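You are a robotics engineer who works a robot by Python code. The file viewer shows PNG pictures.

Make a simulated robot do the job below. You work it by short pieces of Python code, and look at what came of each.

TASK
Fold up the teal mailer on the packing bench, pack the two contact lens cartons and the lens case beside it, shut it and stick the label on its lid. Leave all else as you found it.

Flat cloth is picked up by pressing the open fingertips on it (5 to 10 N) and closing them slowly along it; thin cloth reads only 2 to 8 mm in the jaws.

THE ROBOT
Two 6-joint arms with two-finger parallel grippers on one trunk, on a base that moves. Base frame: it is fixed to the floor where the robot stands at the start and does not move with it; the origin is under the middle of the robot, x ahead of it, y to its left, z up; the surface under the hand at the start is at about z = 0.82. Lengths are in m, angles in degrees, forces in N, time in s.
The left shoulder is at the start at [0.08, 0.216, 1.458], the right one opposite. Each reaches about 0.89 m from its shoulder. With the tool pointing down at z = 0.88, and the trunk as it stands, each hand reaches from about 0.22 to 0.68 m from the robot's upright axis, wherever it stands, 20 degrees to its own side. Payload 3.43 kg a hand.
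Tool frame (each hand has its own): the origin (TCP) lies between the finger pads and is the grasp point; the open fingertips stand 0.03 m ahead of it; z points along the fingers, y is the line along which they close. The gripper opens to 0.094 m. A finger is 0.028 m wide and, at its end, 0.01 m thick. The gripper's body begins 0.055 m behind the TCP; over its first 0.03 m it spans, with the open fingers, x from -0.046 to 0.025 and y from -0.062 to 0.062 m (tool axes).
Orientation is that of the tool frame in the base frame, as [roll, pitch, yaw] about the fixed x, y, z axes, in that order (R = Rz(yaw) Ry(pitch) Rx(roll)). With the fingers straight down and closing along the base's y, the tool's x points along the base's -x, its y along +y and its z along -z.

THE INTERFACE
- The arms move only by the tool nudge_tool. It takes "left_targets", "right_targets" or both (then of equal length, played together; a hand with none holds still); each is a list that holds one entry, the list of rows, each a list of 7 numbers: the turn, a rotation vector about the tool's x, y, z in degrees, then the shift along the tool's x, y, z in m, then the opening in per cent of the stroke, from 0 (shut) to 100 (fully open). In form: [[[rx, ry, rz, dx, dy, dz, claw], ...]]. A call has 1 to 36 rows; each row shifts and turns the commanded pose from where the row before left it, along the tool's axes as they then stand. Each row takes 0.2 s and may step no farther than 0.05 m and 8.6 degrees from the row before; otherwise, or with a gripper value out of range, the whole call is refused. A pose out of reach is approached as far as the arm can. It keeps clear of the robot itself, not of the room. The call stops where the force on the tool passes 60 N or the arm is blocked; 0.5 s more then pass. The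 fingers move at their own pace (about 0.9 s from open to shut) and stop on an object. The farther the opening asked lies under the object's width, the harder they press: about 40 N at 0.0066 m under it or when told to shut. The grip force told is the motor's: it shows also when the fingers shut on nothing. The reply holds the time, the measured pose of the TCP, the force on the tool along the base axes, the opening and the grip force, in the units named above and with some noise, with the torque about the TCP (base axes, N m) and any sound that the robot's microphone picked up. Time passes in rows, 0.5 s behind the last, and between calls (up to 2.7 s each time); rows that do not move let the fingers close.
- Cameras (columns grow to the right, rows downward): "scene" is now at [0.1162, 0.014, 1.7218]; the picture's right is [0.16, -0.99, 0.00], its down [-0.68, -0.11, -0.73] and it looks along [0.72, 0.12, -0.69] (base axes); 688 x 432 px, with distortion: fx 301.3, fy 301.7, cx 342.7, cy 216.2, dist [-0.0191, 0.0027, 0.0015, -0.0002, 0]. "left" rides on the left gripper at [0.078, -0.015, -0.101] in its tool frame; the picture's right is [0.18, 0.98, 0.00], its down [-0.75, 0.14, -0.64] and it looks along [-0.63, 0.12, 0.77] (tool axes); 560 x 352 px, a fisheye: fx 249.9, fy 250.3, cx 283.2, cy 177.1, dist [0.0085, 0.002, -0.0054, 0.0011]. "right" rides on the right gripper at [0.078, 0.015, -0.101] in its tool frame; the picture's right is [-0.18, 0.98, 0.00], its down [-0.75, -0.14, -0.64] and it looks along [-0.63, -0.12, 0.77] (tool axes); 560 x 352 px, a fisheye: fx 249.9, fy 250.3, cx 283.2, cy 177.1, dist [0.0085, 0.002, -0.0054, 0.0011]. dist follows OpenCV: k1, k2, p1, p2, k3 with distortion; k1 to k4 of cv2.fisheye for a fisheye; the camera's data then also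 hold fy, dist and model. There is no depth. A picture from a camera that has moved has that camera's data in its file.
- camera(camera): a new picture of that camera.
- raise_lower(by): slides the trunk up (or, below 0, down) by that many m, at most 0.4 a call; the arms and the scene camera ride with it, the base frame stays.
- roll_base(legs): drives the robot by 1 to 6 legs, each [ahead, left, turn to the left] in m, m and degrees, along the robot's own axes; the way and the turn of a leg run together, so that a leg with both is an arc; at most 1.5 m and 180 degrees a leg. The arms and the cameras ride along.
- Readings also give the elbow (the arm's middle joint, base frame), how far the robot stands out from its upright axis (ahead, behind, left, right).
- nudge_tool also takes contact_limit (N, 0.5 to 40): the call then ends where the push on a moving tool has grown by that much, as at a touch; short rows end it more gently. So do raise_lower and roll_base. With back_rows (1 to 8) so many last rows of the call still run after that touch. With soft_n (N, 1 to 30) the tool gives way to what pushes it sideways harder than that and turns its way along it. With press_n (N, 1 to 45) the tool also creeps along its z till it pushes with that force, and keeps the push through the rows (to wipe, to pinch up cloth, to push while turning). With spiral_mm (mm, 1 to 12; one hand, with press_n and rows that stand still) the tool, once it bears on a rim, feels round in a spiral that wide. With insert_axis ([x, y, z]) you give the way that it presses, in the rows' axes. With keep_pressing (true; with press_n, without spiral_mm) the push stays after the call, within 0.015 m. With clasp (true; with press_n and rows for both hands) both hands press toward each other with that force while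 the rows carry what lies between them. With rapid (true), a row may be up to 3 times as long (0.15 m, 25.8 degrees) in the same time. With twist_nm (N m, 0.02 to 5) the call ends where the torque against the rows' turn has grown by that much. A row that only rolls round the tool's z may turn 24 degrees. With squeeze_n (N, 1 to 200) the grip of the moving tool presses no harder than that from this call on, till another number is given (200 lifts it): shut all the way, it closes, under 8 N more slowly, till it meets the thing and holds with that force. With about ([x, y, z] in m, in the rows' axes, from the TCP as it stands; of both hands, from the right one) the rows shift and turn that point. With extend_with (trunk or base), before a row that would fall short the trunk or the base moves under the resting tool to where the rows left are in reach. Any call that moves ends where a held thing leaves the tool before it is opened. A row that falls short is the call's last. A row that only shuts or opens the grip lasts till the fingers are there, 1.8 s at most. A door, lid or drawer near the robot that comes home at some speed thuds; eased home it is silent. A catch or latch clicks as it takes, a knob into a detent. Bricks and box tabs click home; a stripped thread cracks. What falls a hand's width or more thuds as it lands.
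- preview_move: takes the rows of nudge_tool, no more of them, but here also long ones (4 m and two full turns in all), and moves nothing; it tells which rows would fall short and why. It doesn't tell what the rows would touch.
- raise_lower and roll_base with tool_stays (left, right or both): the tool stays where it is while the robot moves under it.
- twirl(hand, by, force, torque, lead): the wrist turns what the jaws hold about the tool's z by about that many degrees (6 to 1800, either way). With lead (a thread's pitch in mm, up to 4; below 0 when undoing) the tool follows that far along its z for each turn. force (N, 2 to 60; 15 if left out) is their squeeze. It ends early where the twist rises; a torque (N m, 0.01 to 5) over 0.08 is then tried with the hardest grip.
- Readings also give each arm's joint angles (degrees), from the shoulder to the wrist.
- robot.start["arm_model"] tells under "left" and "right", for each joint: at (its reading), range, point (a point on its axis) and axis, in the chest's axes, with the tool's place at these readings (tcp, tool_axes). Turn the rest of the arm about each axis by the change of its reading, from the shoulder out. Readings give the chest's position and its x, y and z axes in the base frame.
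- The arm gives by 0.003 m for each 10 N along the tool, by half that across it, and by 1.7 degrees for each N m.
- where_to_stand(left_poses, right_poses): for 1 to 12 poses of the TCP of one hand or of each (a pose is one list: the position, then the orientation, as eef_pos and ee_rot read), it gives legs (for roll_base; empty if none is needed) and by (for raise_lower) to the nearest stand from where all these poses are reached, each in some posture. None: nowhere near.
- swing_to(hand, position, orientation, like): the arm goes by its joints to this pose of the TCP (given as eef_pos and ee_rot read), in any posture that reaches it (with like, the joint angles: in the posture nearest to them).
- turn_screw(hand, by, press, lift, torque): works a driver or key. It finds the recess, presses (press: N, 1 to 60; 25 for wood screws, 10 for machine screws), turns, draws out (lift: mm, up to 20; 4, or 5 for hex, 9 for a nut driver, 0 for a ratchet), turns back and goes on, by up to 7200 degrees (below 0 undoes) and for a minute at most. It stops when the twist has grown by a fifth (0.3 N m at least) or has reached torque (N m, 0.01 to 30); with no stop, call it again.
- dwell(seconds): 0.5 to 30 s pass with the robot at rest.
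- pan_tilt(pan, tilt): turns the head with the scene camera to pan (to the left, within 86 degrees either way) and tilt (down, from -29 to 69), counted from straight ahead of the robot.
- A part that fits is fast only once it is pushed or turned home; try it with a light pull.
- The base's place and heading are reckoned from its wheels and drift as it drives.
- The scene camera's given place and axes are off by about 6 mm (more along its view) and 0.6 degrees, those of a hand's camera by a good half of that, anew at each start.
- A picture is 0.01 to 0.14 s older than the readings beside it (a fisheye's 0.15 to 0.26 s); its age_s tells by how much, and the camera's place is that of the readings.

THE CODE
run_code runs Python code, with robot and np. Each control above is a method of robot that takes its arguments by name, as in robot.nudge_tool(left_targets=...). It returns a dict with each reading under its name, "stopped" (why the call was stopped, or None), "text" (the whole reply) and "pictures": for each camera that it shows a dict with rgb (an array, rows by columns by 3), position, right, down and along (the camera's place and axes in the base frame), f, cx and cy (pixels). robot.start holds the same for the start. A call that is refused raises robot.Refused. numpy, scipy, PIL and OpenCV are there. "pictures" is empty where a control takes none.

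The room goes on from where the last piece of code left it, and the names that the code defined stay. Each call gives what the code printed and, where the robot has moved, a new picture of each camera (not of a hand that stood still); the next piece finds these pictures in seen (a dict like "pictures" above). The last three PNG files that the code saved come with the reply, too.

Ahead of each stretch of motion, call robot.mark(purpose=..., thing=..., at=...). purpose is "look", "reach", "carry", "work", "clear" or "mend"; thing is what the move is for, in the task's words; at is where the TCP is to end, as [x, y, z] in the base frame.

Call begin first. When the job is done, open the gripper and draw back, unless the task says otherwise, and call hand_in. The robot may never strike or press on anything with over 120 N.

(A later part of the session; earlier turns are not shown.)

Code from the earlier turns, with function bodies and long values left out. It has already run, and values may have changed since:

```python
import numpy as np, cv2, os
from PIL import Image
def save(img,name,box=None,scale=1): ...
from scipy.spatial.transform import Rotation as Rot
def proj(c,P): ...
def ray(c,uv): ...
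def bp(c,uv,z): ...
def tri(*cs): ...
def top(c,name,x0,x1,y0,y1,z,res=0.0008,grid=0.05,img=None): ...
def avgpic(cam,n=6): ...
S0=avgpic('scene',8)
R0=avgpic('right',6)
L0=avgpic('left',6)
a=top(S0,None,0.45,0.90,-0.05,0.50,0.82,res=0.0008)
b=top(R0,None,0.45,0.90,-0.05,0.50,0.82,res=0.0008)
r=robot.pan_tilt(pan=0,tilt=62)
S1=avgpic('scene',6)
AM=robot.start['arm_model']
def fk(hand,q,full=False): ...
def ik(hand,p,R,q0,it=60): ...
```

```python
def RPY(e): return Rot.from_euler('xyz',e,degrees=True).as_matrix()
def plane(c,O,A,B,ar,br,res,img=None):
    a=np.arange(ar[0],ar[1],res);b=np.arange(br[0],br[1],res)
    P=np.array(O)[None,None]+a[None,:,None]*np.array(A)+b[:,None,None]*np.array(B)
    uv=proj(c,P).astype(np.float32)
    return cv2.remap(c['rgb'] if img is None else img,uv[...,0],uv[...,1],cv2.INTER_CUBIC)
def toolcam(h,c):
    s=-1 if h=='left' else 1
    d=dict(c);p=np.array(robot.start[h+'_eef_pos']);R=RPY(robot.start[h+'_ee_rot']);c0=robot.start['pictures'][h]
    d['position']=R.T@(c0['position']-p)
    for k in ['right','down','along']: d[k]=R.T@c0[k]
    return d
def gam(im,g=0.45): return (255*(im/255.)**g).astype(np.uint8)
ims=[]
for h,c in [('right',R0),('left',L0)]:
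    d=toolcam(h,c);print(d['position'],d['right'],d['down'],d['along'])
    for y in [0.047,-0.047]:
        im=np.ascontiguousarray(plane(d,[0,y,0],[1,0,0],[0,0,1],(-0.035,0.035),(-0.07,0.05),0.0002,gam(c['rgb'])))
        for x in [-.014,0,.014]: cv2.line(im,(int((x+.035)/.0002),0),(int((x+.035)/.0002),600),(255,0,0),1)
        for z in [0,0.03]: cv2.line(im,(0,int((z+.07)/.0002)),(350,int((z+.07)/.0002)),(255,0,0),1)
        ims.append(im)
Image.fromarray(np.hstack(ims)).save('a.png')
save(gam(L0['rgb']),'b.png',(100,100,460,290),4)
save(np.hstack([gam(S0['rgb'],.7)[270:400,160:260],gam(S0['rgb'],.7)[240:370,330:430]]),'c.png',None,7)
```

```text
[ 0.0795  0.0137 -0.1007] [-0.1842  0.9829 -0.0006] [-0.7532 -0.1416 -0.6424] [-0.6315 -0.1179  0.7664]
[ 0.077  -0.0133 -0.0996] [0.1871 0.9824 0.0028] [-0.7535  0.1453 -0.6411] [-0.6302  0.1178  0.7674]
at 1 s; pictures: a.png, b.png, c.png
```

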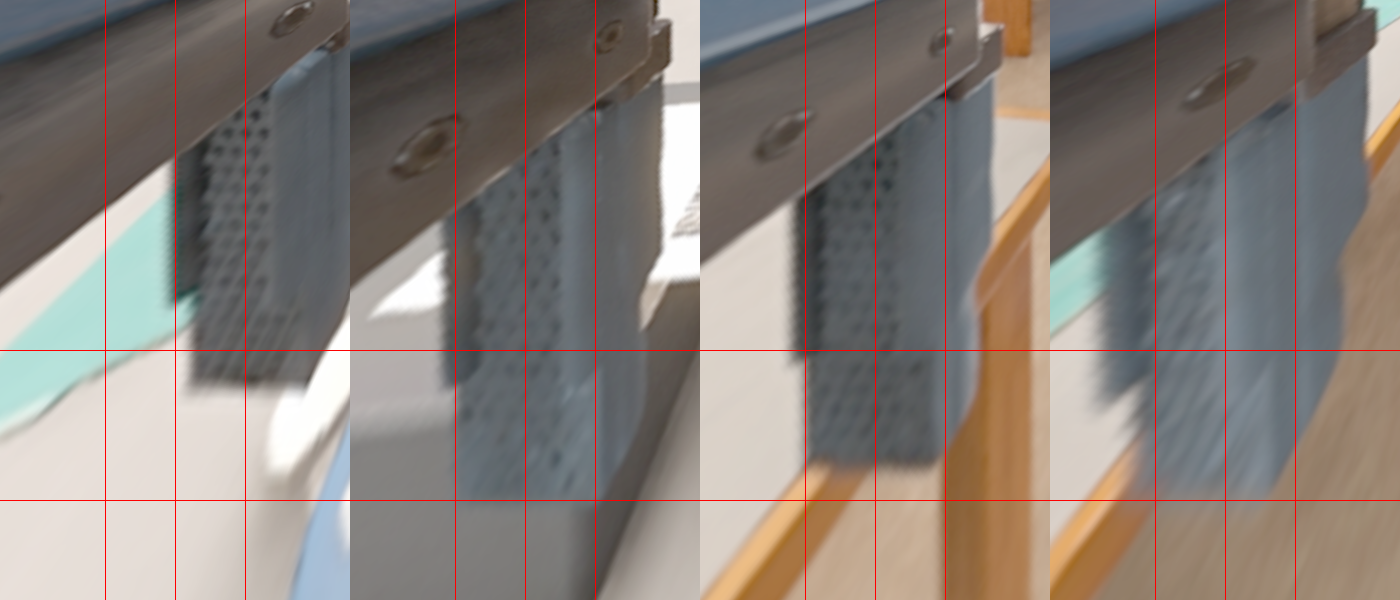

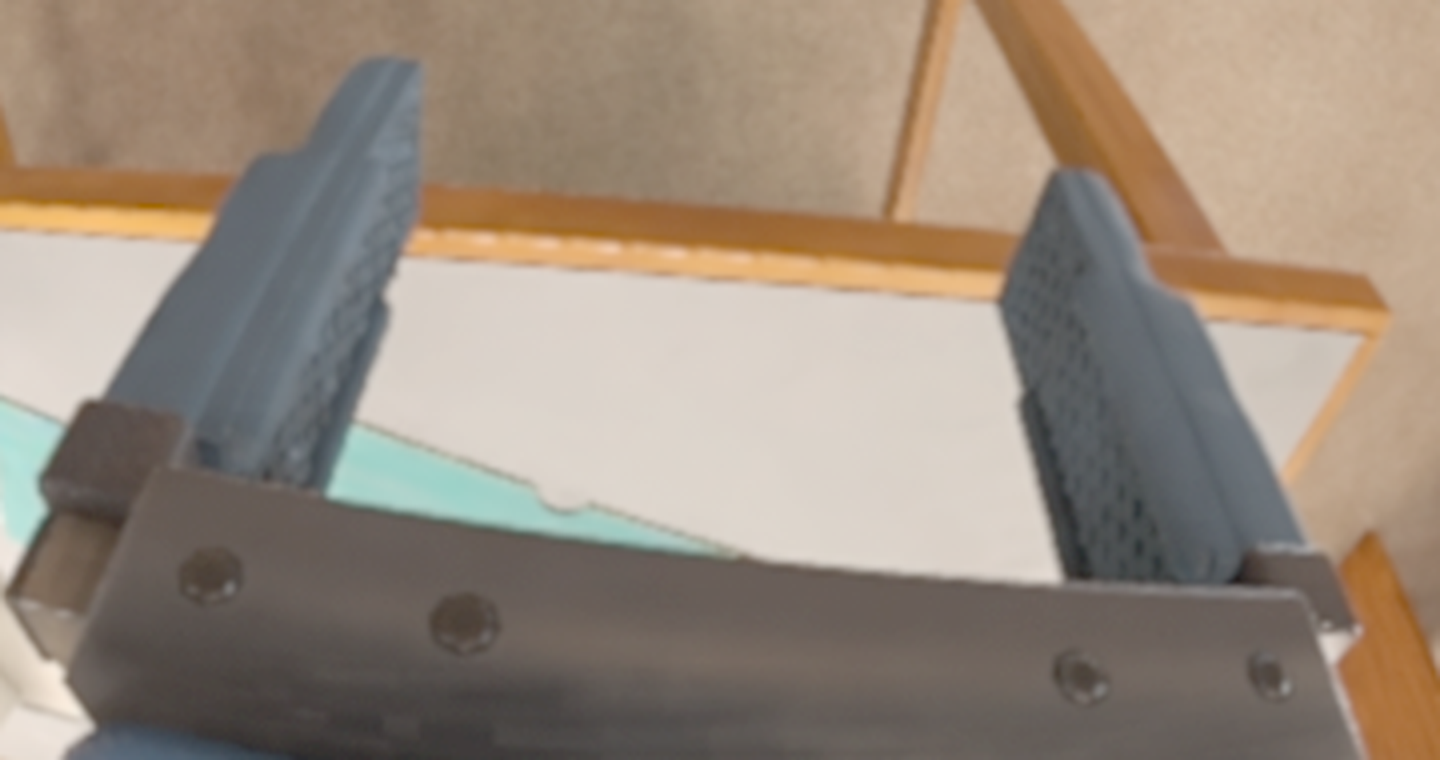

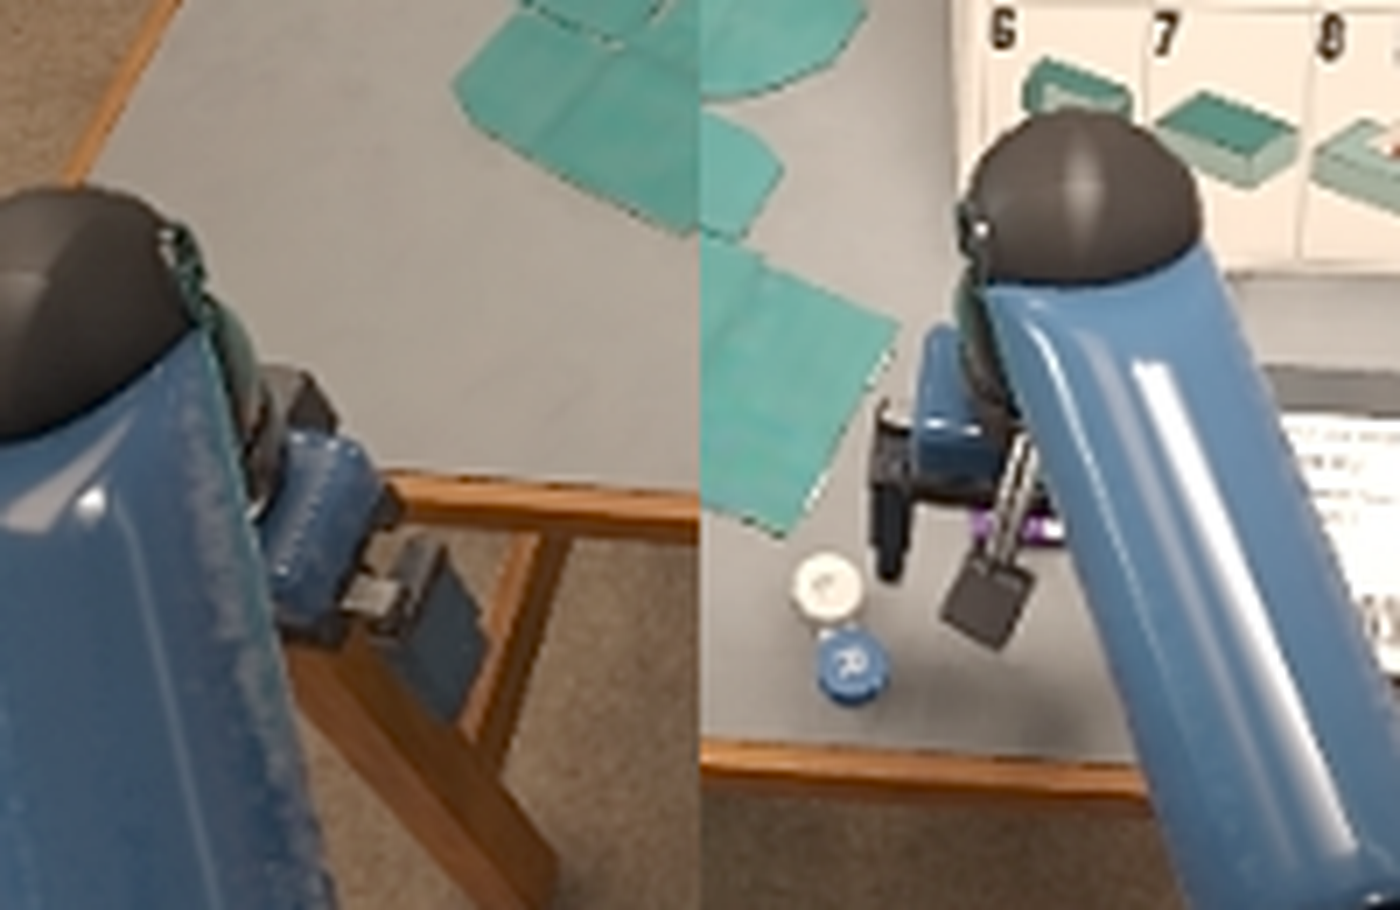

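```python
def Rx(a): return Rot.from_euler('x',a,degrees=True).as_matrix()
def Ry(a): return Rot.from_euler('y',a,degrees=True).as_matrix()
def Rz(a): return Rot.from_euler('z',a,degrees=True).as_matrix()
DOWN=np.diag([-1.,1,-1])
def ori(yaw=0,fwd=0,left=0):
    # tool down, yawed; then tip swung forward (+X) and to the left (+Y)
    return Rx(left)@Ry(-fwd)@Rz(yaw)@DOWN
Q0={h:robot.start[h+'_joint angles'] for h in['left','right']}
def chk(h,tip,R,cx,cy,dz,name=''):
    p=np.array([cx+tip[0],cy+tip[1],0.82+tip[2]-1.458-dz])-0.03*R[:,2]
    best=None
    for q7 in [Q0[h][6],90,-90]:
        q,e=ik(h,p,R,list(Q0[h][:6])+[q7])
        if best is None or e<best[1]-1e-4: best=(q,e)
    q,e=best;el=fk(h,q,True)[2][3]+[0,0,1.458+dz]
    print('%-14s dz %.2f'%(name,dz),'OK ' if e<1e-3 else 'NO %.3f'%e,np.round(q),np.round(el,2))
for dz in [0,-0.08,-0.16]:
    cx,cy=0.415,0.03
    chk('left',[0.295,0.05,0],ori(-90),cx,cy,dz,'tuck')
    chk('left',[-0.04,0.05,0.21],ori(-90,30),cx,cy,dz,'lid over')
    chk('left',[0.07,0.05,0.24],ori(-90,0),cx,cy,dz,'lid up')
    chk('left',[-0.095,0.06,0],ori(-90),cx,cy,dz,'front')
    chk('left',[-0.07,0.06,0.04],ori(-90),cx,cy,dz,'front up')
    chk('left',[0,0.213,0],ori(0),cx,cy,dz,'side')
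    chk('left',[0,0.09,0.13],ori(0),cx,cy,dz,'side top')
    chk('left',[0.09,0.14,0.03],ori(0,0,-50),cx,cy,dz,'back ear')
    chk('left',[-0.09,0.14,0.03],ori(0,0,-50),cx,cy,dz,'front ear')
    chk('right',[-0.03,-0.04,0],ori(0,30,15),cx,cy,dz,'hold1')
    chk('right',[0.0,-0.04,0],ori(0,0,30),cx,cy,dz,'hold2')
    print()
```

```text
tuck           dz 0.00 NO 0.074 [-12.  54.   0.   7.   0. -60. -78.] [0.39 0.15 1.28]
lid over       dz 0.00 OK  [-37. -16.   0. 138. -18. -96. -59.] [0.03 0.26 1.1 ]
lid up         dz 0.00 NO 0.090 [ -18.   20.    0.  110.    0. -115.  -71.] [0.23 0.17 1.13]
front          dz 0.00 OK  [-28. -13.   0. 102.   0. -89. -62.] [0.04 0.24 1.1 ]
front up       dz 0.00 OK  [-25. -10.   0. 107.   0. -97. -65.] [0.06 0.23 1.09]
side           dz 0.00 OK  [  5.  -3.   0.  92.   0. -90.  -5.] [0.1  0.22 1.09]
side top       dz 0.00 OK  [ -16.    1.    0.  112.    0. -113.   16.] [0.12 0.2  1.1 ]
back ear       dz 0.00 OK  [ 18.  19.   0.  55.  47. -92. -24.] [0.22 0.26 1.13]
front ear      dz 0.00 OK  [  29.  -10.    0.   89.   44. -104.  -27.] [0.06 0.2  1.09]
hold1          dz 0.00 OK  [-39. -16.   0.  98. -11. -50.  48.] [ 0.03 -0.26  1.1 ]
hold2          dz 0.00 OK  [-15.  -0.   0.  84.  30. -77.  10.] [ 0.11 -0.21  1.1 ]

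tuck           dz -0.08 NO 0.037 [-12.  58.   0.  12.   0. -67. -78.] [0.4  0.15 1.22]
lid over       dz -0.08 NO 0.002 [ -37.   -7.    0.  147.  -19. -114.  -65.] [0.07 0.22 1.01]
lid up         dz -0.08 NO 0.197 [ -18.   29.    0.  117.    0. -115.  -71.] [0.28 0.15 1.08]
front          dz -0.08 OK  [ -28.  -13.    0.  117.    0. -104.  -62.] [0.04 0.24 1.02]
front up       dz -0.08 OK  [ -25.   -8.    0.  120.    0. -111.  -65.] [0.07 0.22 1.01]
side           dz -0.08 OK  [   5.   -3.    0.  107.    0. -104.   -5.] [0.1  0.22 1.01]
side top       dz -0.08 NO 0.085 [ -16.    6.    0.  122.    0. -115.   16.] [0.15 0.19 1.02]
back ear       dz -0.08 OK  [  18.   15.    0.   75.   49. -103.  -11.] [0.2  0.25 1.04]
front ear      dz -0.08 OK  [  29.  -12.    0.  106.   47. -114.  -16.] [0.05 0.2  1.02]
hold1          dz -0.08 OK  [-39. -18.   0. 114.  -9. -64.  45.] [ 0.02 -0.26  1.02]
hold2          dz -0.08 OK  [-15.  -2.   0. 100.  29. -90.  17.] [ 0.11 -0.21  1.01]

tuck           dz -0.16 NO 0.005 [-12.  61.   0.  18.   0. -79. -78.] [0.41 0.15 1.15]
lid over       dz -0.16 NO 0.099 [ -38.    8.    0.  147.  -25. -115.  -74.] [0.15 0.16 0.94]
lid up         dz -0.16 NO 0.339 [ -18.   44.    0.  125.    0. -115.  -72.] [0.34 0.13 1.06]
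front          dz -0.16 NO 0.024 [ -28.  -10.    0.  129.    0. -115.  -62.] [0.06 0.23 0.93]
front up       dz -0.16 NO 0.081 [ -25.   -3.    0.  131.    0. -115.  -65.] [0.1  0.21 0.93]
side           dz -0.16 NO 0.023 [   5.    0.    0.  118.    0. -115.   -5.] [0.12 0.22 0.94]
side top       dz -0.16 NO 0.222 [ -16.   17.    0.  133.    0. -115.   16.] [0.22 0.18 0.96]
back ear       dz -0.16 OK  [  18.   15.    0.   89.   52. -113.    0.] [0.2  0.25 0.96]
front ear      dz -0.16 NO 0.057 [  29.  -11.    0.  120.   54. -115.   -3.] [0.05 0.2  0.94]
hold1          dz -0.16 OK  [-39. -17.   0. 127.  -8. -78.  43.] [ 0.03 -0.26  0.94]
hold2          dz -0.16 OK  [ -15.    0.    0.  112.   30. -102.   24.] [ 0.12 -0.21  0.94]
at 1 s; pictures: none, as the robot has not moved
```

```python
ST={}
def upd(r):
    ST.update({k:v for k,v in r.items() if k not in('pictures','text')}); return r
def pose(h): return np.array(ST[h+'_eef_pos']),RPY(ST[h+'_ee_rot'])
def brief(r):
    print('t',r.get('time'),'stopped:',r.get('stopped'))
    for h in['left','right']:
        print(' ',h,r[h+'_eef_pos'],r[h+'_ee_rot'],'F',r[h+'_wrist_force'],'T',r[h+'_ft_torque'],'w',r[h+'_width'],r[h+'_finger_force'],'q',r[h+'_joint angles'])
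    known=('time','left_','right_','trunk travel','robot x','stands out','chest','head pan')
    for l in r['text'].split('\n'):
        if not l.startswith(known): print('  >>',l)
    print('  chest z',r['chest position'][2])
robot.mark(purpose="reach",thing="teal mailer",at=[0.71,0.35,0.953])
r=upd(robot.roll_base(legs=[[0.194,0.305,5.5]]));print(r['text'])
S2=avgpic('scene',6);R2=avgpic('right',4);L2=avgpic('left',4)
save(S2['rgb'],'a.png',None,2)
```

```text
time: 3.4
left_eef_pos: [0.4842, 0.7388, 0.9809]
left_ee_rot: [-179.8, -0.1, -174.4]
left_wrist_force: [-0.6, 0.8, 0.7]
left_ft_torque: [0.0, 0.01, -0.04]
left_width: 0.0939
left_finger_force: 0.0
left_joint angles: [33.6, -4.6, 0.0, 118.2, 0.0, -113.7, -33.6]
left_elbow: [0.2442, 0.539, 1.0921]
right_eef_pos: [0.7132, 0.3536, 0.9537]
right_ee_rot: [-179.8, -0.2, -174.3]
right_wrist_force: [0.0, 0.5, -0.4]
right_ft_torque: [-0.03, 0.03, -0.01]
right_width: 0.094
right_finger_force: 0.1
right_joint angles: [-24.0, 22.8, 0.0, 77.4, 0.0, -100.3, 24.0]
right_elbow: [0.4316, 0.1939, 1.1379]
trunk travel left (down, up): [-0.79, 0.05]
robot x, y, heading: [0.1816, 0.3131, 5.5]
stands out: [0.584, 0.374, 0.454, 0.359]
chest position: [0.184, 0.3174, 1.4584]
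chest axes: [[0.9951, 0.0985, -0.002], [-0.0985, 0.9951, -0.0029], [0.0017, 0.0031, 1.0]]
head pan, tilt: [0.0, 62.1]
at 3 s; pictures: scene, right, left, a.png
```

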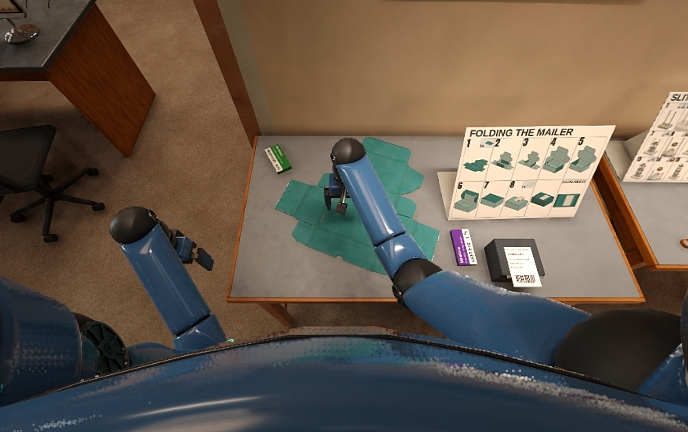

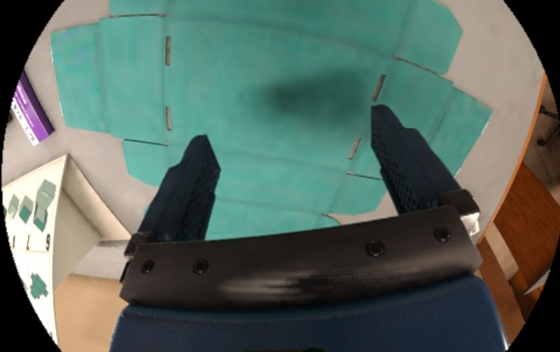

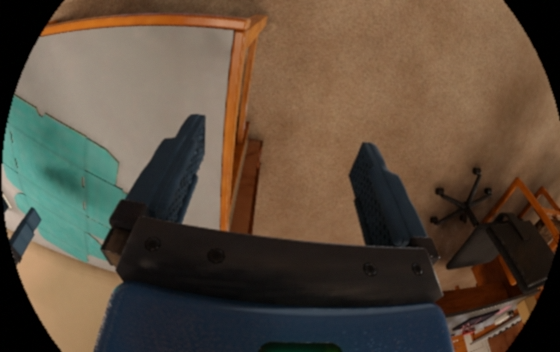

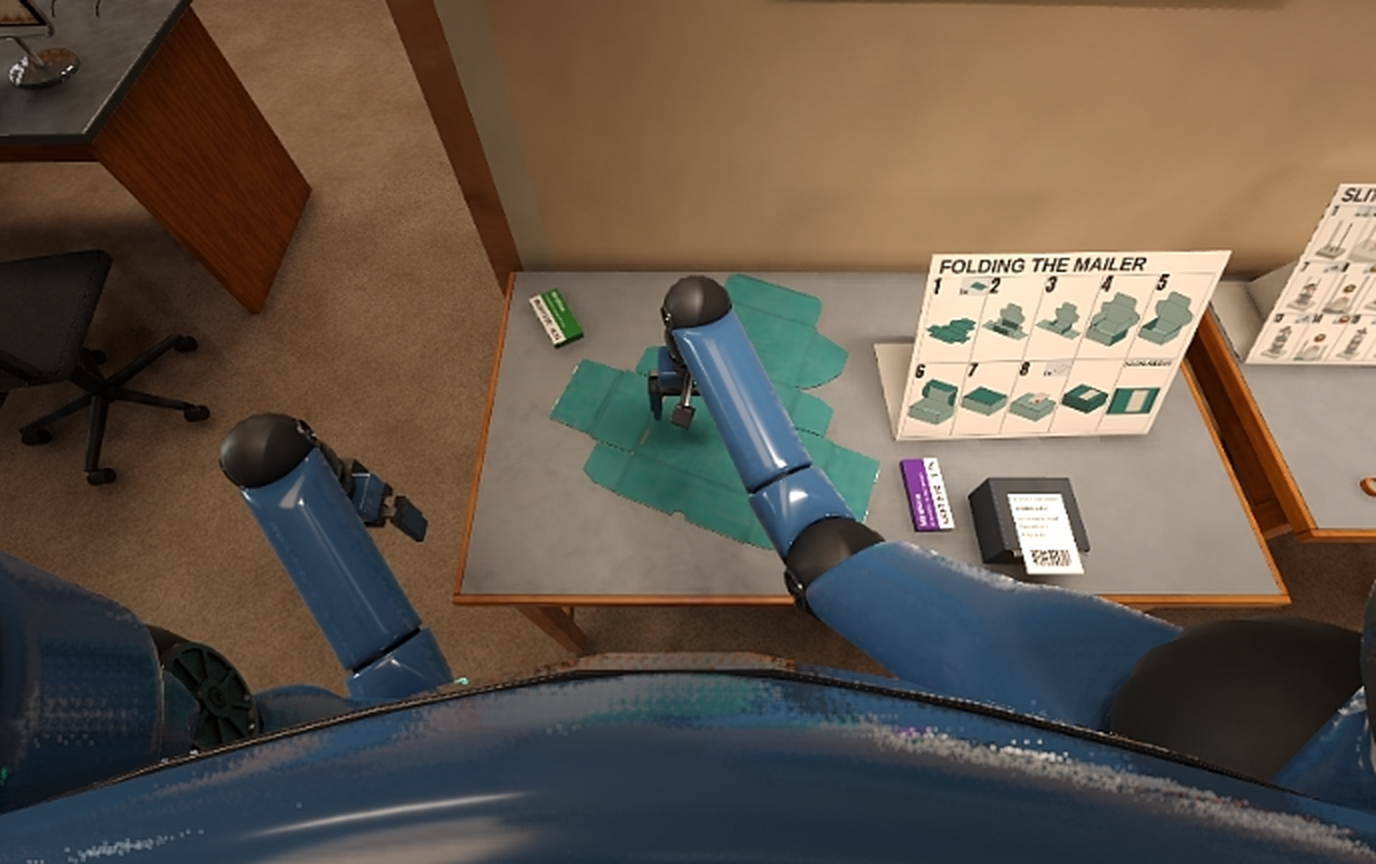

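```python
r=robot.camera(camera='scene');print(r['text']);upd(r)
S2=avgpic('scene',12)
save(S2['rgb'],'a.png',(440,120,620,225),7.5)
top(R2,'b.png',0.55,0.98,0.02,0.66,0.8215,res=0.0005)
save(S2['rgb'],'c.png',(440,220,560,295),9)
for c in (R2,L2): print({k:v for k,v in c.items() if k in('position','right','down','along')})
```

```text
taken
{'position': array([0.6355, 0.3601, 1.0526]), 'right': array([ 0.0858,  0.9963, -0.0044]), 'down': array([ 0.7643, -0.063 ,  0.6417]), 'along': array([ 0.6392, -0.0584, -0.7668])}
{'position': array([0.4088, 0.7171, 1.0804]), 'right': array([-0.2802,  0.96  , -0.003 ]), 'down': array([0.7379, 0.2174, 0.6389]), 'along': array([ 0.614 ,  0.1769, -0.7693])}
at 3 s; pictures: a.png, b.png, c.png
```

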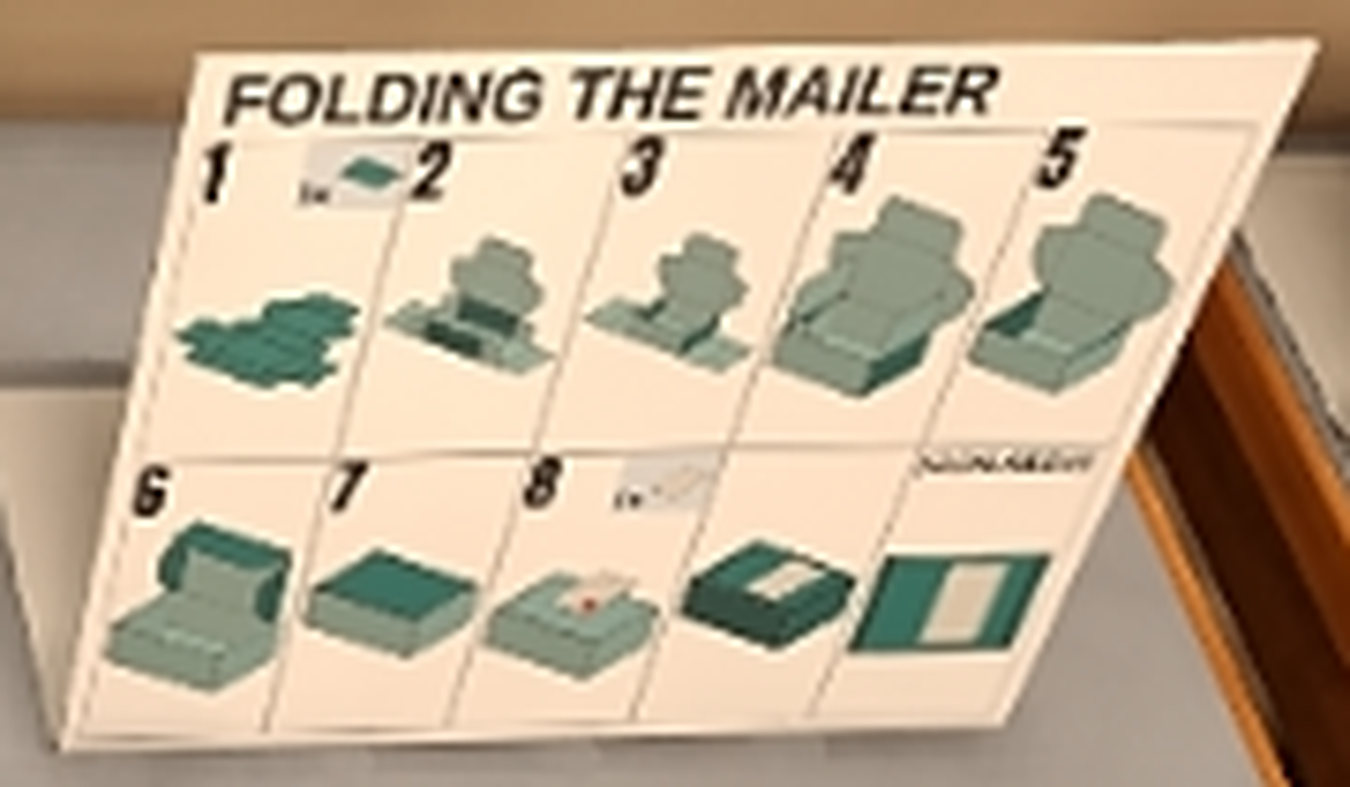

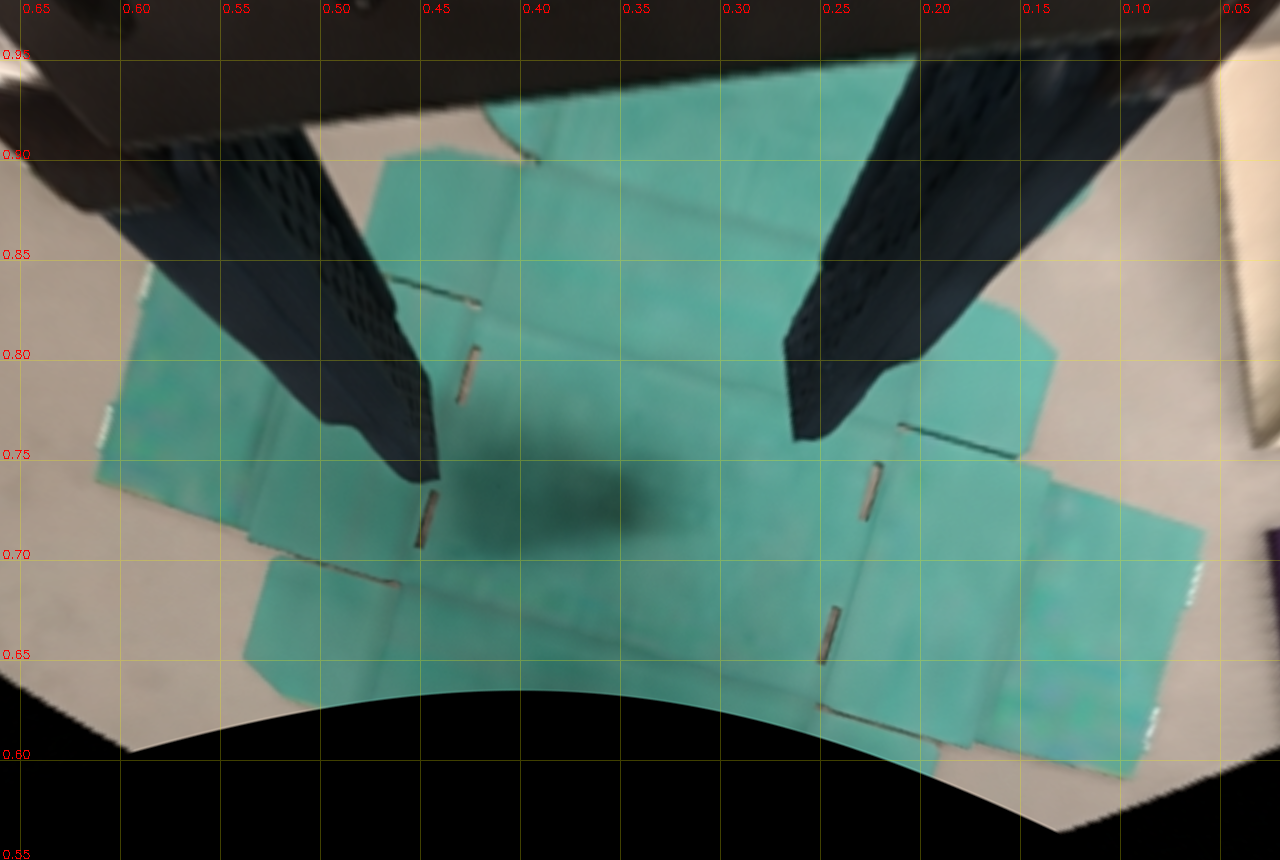

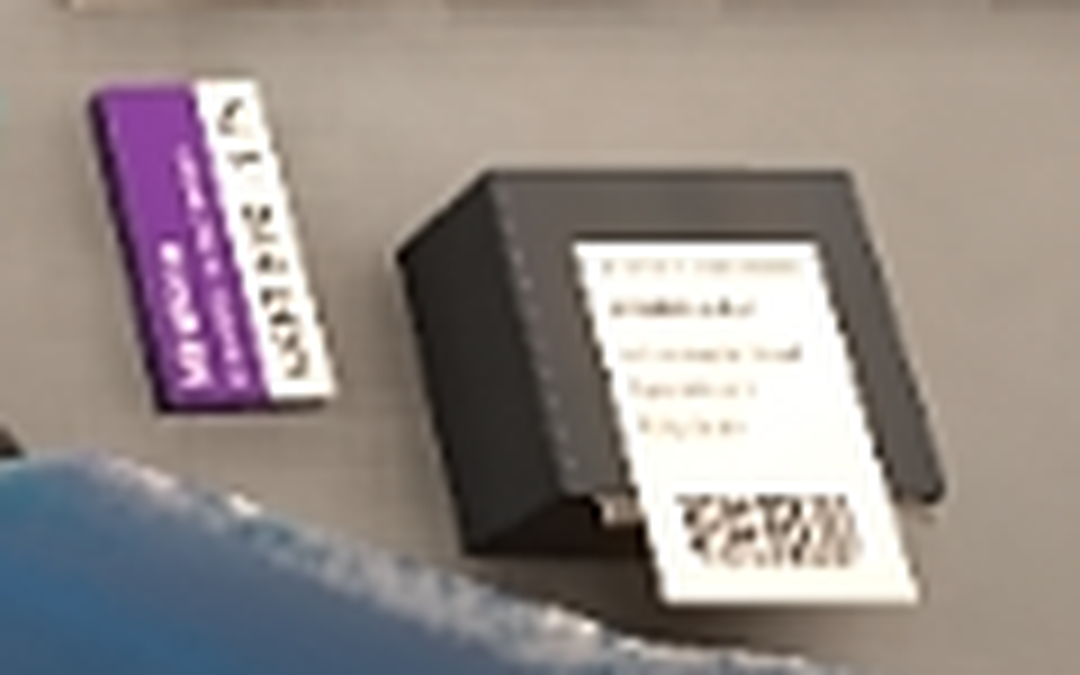

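```python
from scipy.spatial.transform import Slerp
from scipy.spatial import cKDTree
CMD={}
def sync(h):
    p,R=pose(h);CMD[h]=[p,R,CMD[h][2] if h in CMD else 0.094]
for h in['left','right']: sync(h)
class Fr:
    def __init__(s,x,y,z,yaw): s.o=np.array([x,y,z],float);s.yaw=yaw;s.R=Rz(yaw)
    def P(s,p): return s.o+np.asarray(p,float)@s.R.T
    def inv(s,p): return (np.asarray(p,float)-s.o)@s.R
    def key(s,pt,R,w,tp=(0,0,0.03)):
        Rw=s.R@R; return [s.P(pt)-Rw@np.array(tp,float),Rw,w]
    def __repr__(s): return 'Fr(%.4f,%.4f,%.4f,%.2f)'%(*s.o,s.yaw)
def angd(A,B): return np.degrees(np.linalg.norm(Rot.from_matrix(A.T@B).as_rotvec()))
def cost(keys,v,om):
    return np.r_[0,np.cumsum([max(np.linalg.norm(b[0]-a[0])/(v*.2),angd(a[1],b[1])/(om*.2),abs(a[2]-b[2])/0.02,1e-4) for a,b in zip(keys,keys[1:])])]
def ease(n):
    w=np.ones(n)
    if n>=4: w[0]=w[-1]=0.55
    return np.cumsum(w)/w.sum()
def samp(keys,n,v,om):
    c=cost(keys,v,om);s=np.minimum(ease(n)*c[-1],c[-1])
    P=np.array([k[0] for k in keys]);W=[k[2] for k in keys]
    Rs=Slerp(c,Rot.from_matrix([k[1] for k in keys]))(s).as_matrix()
    return [[np.array([np.interp(t,c,P[:,j]) for j in range(3)]),Rs[i],float(np.interp(t,c,W))] for i,t in enumerate(s)]
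def torows(start,seq):
    rows=[];p,R=start[0],start[1]
    for q,Q,w in seq:
        rows.append([float(x) for x in np.r_[np.degrees(Rot.from_matrix(R.T@Q).as_rotvec()),R.T@(q-p),np.clip(w/0.094*100,0,100)]]);p,R=q,Q
    return rows
def plan(left=None,right=None,v=0.18,om=38,start=None):
    st=start or CMD
    ks={h:[st[h]]+k for h,k in(('left',left),('right',right)) if k}
    n=max(int(np.ceil(cost(k,v,om)[-1]+0.9)) if cost(k,v,om)[-1]>3 else int(np.ceil(cost(k,v,om)[-1])) for k in ks.values())
    return {h:samp(k,n,v,om) for h,k in ks.items()}
def chest(dz=0): return np.array(ST['chest position'])+[0,0,dz],np.array(ST['chest axes']).T
def boxpts(lo,hi,d=0.008):
    ax=[np.linspace(a,b,max(2,int(np.ceil((b-a)/d))+1)) for a,b in zip(lo,hi)]
    G=np.stack(np.meshgrid(*ax,indexing='ij'),-1);m=np.zeros(G.shape[:3],bool)
    m[0]=m[-1]=True;m[:,0]=m[:,-1]=True;m[:,:,0]=m[:,:,-1]=True
    return G[m]
def caps(a,b,r,d=0.012):
    a=np.array(a,float);b=np.array(b,float);n=int(4*np.pi*r*r/d/d);i=np.arange(n)+.5
    ph=np.arccos(1-2*i/n);th=np.pi*(1+5**.5)*i;S=r*np.c_[np.cos(th)*np.sin(ph),np.sin(th)*np.sin(ph),np.cos(ph)]
    return np.vstack([S+a+(b-a)*t for t in np.linspace(0,1,max(2,int(np.linalg.norm(b-a)/0.02)))])
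BODY={h:np.vstack([boxpts([-.046,-.062,-.085],[.025,.062,-.055]),boxpts([-.046,-.052,-.135],[.025,.052,-.085]),
   boxpts([.068,s*.015-.02,-.128],[.106,s*.015+.02,-.092]),boxpts([.025,s*.008-.012,-.135],[.07,s*.008+.012,-.112]),
   caps([0,0,-.15],[0,0,-.2],.04),caps([0,0,-.205],[0,0,-.205],.05)]) for h,s in(('left',-1),('right',1))}
def fingers(w):
    a=np.vstack([boxpts([-.014,w/2,.005],[.014,w/2+.01,.03],.004),boxpts([-.016,w/2,-.055],[.016,w/2+.016,.005],.005)])
    return np.vstack([a,a*[1,-1,1]])
def handpts(h,k,fing=True):
    P=np.vstack([BODY[h],fingers(k[2])]) if fing else BODY[h]
    return k[0]+P@k[1].T
def solve(h,k,q,dz=0):
    o,C=chest(dz);return ik(h,C.T@(k[0]-o),C.T@k[1],q)
def forearm(h,q,dz=0):
    o,C=chest(dz);pts=fk(h,q,True)[2]@C.T+o
    return np.vstack([caps(pts[4],pts[5],.042,.02),caps(pts[3],pts[3],.06,.02)])
def check(pl,dz=0,start=None,verbose=True,q0=None):
    st=start or CMD
    n=len(next(iter(pl.values())));q=dict(q0) if q0 else {h:np.array(ST[h+'_joint angles']) for h in st}
    dmin=(9,0);zmin={h:(9,0) for h in pl};bad=[];dq={h:0 for h in pl}
    for i in range(n):
        pts={}
        for h in st:
            k=pl[h][i] if h in pl else st[h]
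            qq,e=solve(h,k,q[h],dz)
            if h in pl and i: dq[h]=max(dq[h],np.abs(qq-q[h]).max())
            q[h]=qq
            if e>1.5e-3: bad.append((h,i,round(e,3)))
            pts[h]=np.vstack([handpts(h,k),forearm(h,qq,dz)])
            if h in pl: zmin[h]=min(zmin[h],(round(handpts(h,k,False)[:,2].min()-0.82,3),i))
        dmin=min(dmin,(round(cKDTree(pts['left']).query(pts['right'])[0].min(),3),i))
    if verbose: print('rows',n,'hand gap',dmin,'body z',zmin,'unreach',bad,'dq',{h:round(x) for h,x in dq.items()},'q end',{h:np.round(q[h]) for h in pl})
    return q
def prev(pl):
    a={h+'_targets':[torows(CMD[h],s)[:36]] for h,s in pl.items()}
    print(robot.preview_move(**a)['text'])
def run(pl,quiet=False,**kw):
    n=len(next(iter(pl.values())))
    for i in range(0,n,36):
        a={h+'_targets':[torows(CMD[h],s[i:i+36])] for h,s in pl.items()}
        r=upd(robot.nudge_tool(**a,**kw))
        for h,s in pl.items(): CMD[h]=list(s[min(i+35,n-1)])
        if r['stopped']:
            for h in pl: sync(h)
            break
    if not quiet:
        brief(r)
        for h in pl: print('  err',h,np.round(pose(h)[0]-CMD[h][0],4),round(angd(pose(h)[1],CMD[h][1]),2))
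    return r
B0=Fr(0.7275,0.3355,0.8215,-16.1)
RB=Fr(0.1816,0.3131,0.8215,5.5)
B1=Fr(*RB.P([0.395,0.03,0]),5.5);print(B1)
HOLD=ori(0,25,0);HTP=(0.014,0,0.03)
kr=B0.key([0.0,-0.04,0.012],HOLD,0.08,HTP)
kl=B1.key([0.17,0.24,0.17],ori(-90,55,0),0.094)
pl=plan(left=[kl],right=[kr]);q=check(pl);prev(pl)
print('low',solve('left',kl,q['left'],-0.2),solve('right',B1.key([0,-.04,0],HOLD,.08,HTP),q['right'],-0.2))
```

```text
Fr(0.5719,0.3808,0.8215,5.50)
rows 15 hand gap (np.float64(0.209), 10) body z {'left': (np.float64(0.169), 14), 'right': (np.float64(0.085), 14)} unreach [] dq {'left': 8, 'right': 3} q end {'left': array([  10.,   -9.,    0.,  112.,   11.,  -48., -103.]), 'right': array([-26.,   9.,   0.,  78., -19., -70.,  51.])}
every row is in reach
low (array([  9.7131,   5.2011,   0.    , 136.6217,   7.9974, -87.1364, -96.2105]), np.float64(1.3848453092752237e-05)) (array([ -41.6908,   -2.9108,    0.    ,  126.7665,  -16.8291, -103.9209,   34.9171]), np.float64(7.269123333730341e-06))
at 3 s; pictures: scene
```

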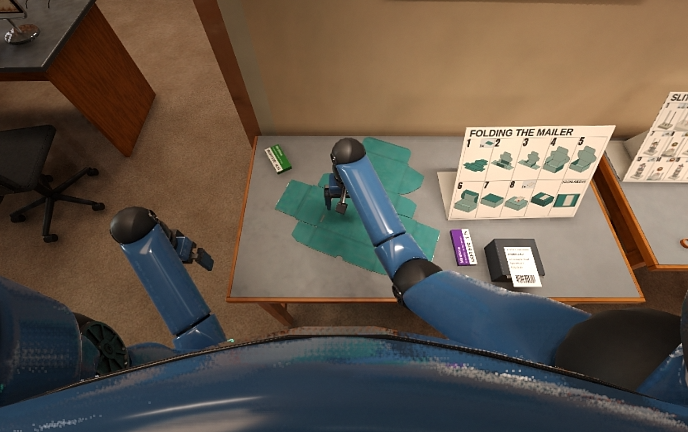

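```python
robot.mark(purpose="reach",thing="teal mailer",at=[float(x) for x in kr[0]-[0,0,0.012]])
r=run(pl)
for h in['left','right']: sync(h)
k=B0.key([0.0,-0.04,-0.012],HOLD,0.08,HTP)
pl=plan(right=[k],v=0.02)
r=run(pl,contact_limit=5)
p,R=pose('right');print('tips',p+R@[0.014,0.045,0.03],p+R@[0.014,-0.045,0.03])
```

```text
t 7.3 stopped: None
  left [0.6927, 0.6304, 1.0101] [125.0, -0.1, 95.9] F [-0.2, 0.7, 0.1] T [-0.01, -0.02, 0.01] w 0.0939 0.0 q [9.3, -9.3, 0.0, 112.0, 9.8, -48.4, -101.8]
  right [0.715, 0.2949, 0.8662] [179.6, 25.2, 163.9] F [0.0, -0.2, -0.3] T [-0.03, -0.02, -0.01] w 0.08 0.1 q [-25.5, 8.8, 0.0, 78.2, -19.3, -70.0, 51.1]
  >> left joints allow a turn about the tool's z of: [70.0, -270.0]
  >> right joints allow a turn about the tool's z of: [120.0, -220.0]
  chest z 1.459
  err left [-0.001  -0.0033  0.0014] 0.41
  err right [-0.0014 -0.0022 -0.0004] 0.45
t 8.8 stopped: stopped in row 5 (right hand): the force on the tool changed by as much as was asked; the commanded pose now lies on the row's line, as far along as the tool got
  left [0.6929, 0.6305, 1.0099] [125.0, -0.1, 95.9] F [0.1, -0.1, 0.4] T [-0.02, 0.02, 0.01] w 0.0939 0.0 q [9.3, -9.3, 0.0, 112.0, 9.8, -48.5, -101.8]
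  right [0.7162, 0.2964, 0.8563] [180.0, 25.0, 163.8] F [0.8, -1.1, 1.4] T [-0.07, -0.02, 0.04] w 0.08 0.0 q [-25.7, 9.5, 0.0, 75.5, -19.5, -68.7, 52.2]
  >> right joints allow a turn about the tool's z of: [120.0, -220.0]
  >> stopped in row 5 (right hand): the force on the tool changed by as much as was asked; the commanded pose now lies on the row's line, as far along as the tool got
  chest z 1.4589
  err right [0. 0. 0.] 0.0
tips [0.7287 0.3396 0.8232] [0.7036 0.2532 0.8232]
at 9 s; pictures: scene, right, left
```

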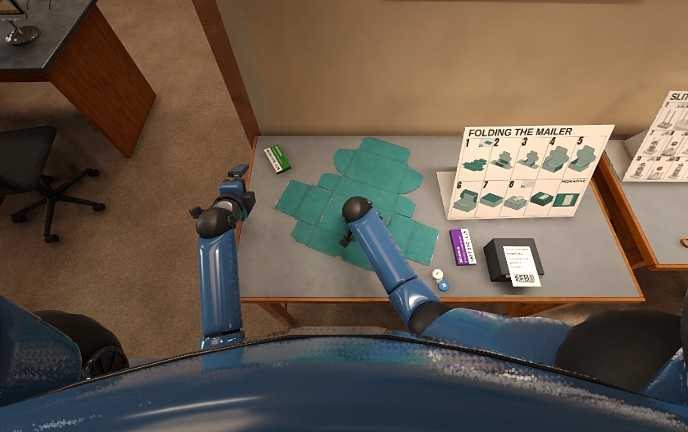

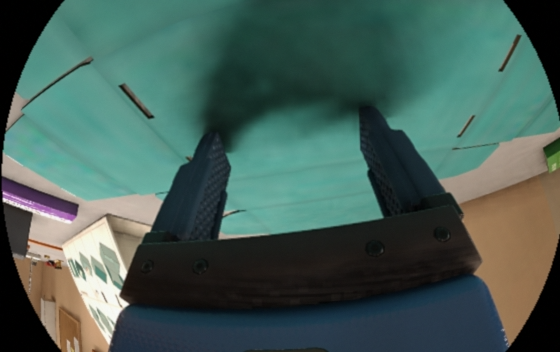

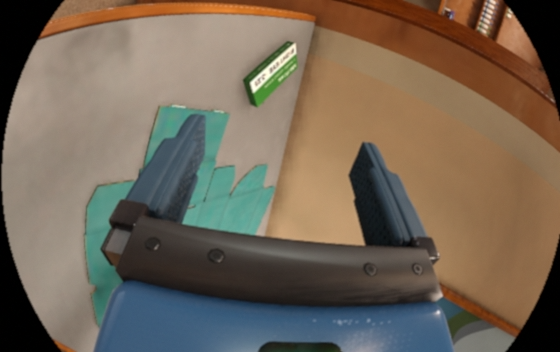

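```python
S3=avgpic('scene',10);R3=avgpic('right',4);L3=avgpic('left',4)
POSE3={h:pose(h) for h in['left','right']}
def topF(c,F,name,xr,yr,z=0,res=0.0005,grid=0.02,lines=None,g=1.0):
    xs=np.arange(xr[1],xr[0],-res);ys=np.arange(yr[1],yr[0],-res)
    X,Y=np.meshgrid(xs,ys,indexing='ij')
    uv=proj(c,F.P(np.stack([X,Y,np.full_like(X,z)],-1))).astype(np.float32)
    im=np.ascontiguousarray(cv2.remap(gam(c['rgb'],g),uv[...,0],uv[...,1],cv2.INTER_CUBIC))
    o=im.copy()
    if grid:
        for x in np.arange(np.ceil(xr[0]/grid)*grid,xr[1],grid):
            r=int(round((xr[1]-x)/res));cv2.line(o,(0,r),(im.shape[1],r),(255,255,0),1)
        for y in np.arange(np.ceil(yr[0]/grid)*grid,yr[1],grid):
            r=int(round((yr[1]-y)/res));cv2.line(o,(r,0),(r,im.shape[0]),(255,255,0),1)
        im=cv2.addWeighted(im,0.85,o,0.15,0)
        for x in np.arange(np.ceil(xr[0]/grid)*grid,xr[1],grid):
            r=int(round((xr[1]-x)/res));cv2.putText(im,'%d'%round(x*1000),(2,r-2),0,0.35,(255,0,0),1)
        for y in np.arange(np.ceil(yr[0]/grid)*grid,yr[1],grid):
            r=int(round((yr[1]-y)/res));cv2.putText(im,'%d'%round(y*1000),(r+2,12),0,0.35,(255,0,0),1)
    for L in lines or []:
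        q=np.array([[(yr[1]-p[1])/res,(xr[1]-p[0])/res] for p in L])
        cv2.polylines(im,[np.round(q*16).astype(np.int32)],True,(255,0,0),1,cv2.LINE_AA,4)
    if name: Image.fromarray(im).save(name)
    return im
B0=Fr(0.7275,0.3355,0.8232,-16.1)
topF(S3,B0,'a.png',(-0.16,0.38),(-0.3,0.3));topF(R2,B0,'b.png',(-0.16,0.24),(-0.3,0.3));topF(L3,B0,'c.png',(-0.16,0.38),(-0.1,0.5))
```

```text
at 9 s; pictures: a.png, b.png, c.png
```

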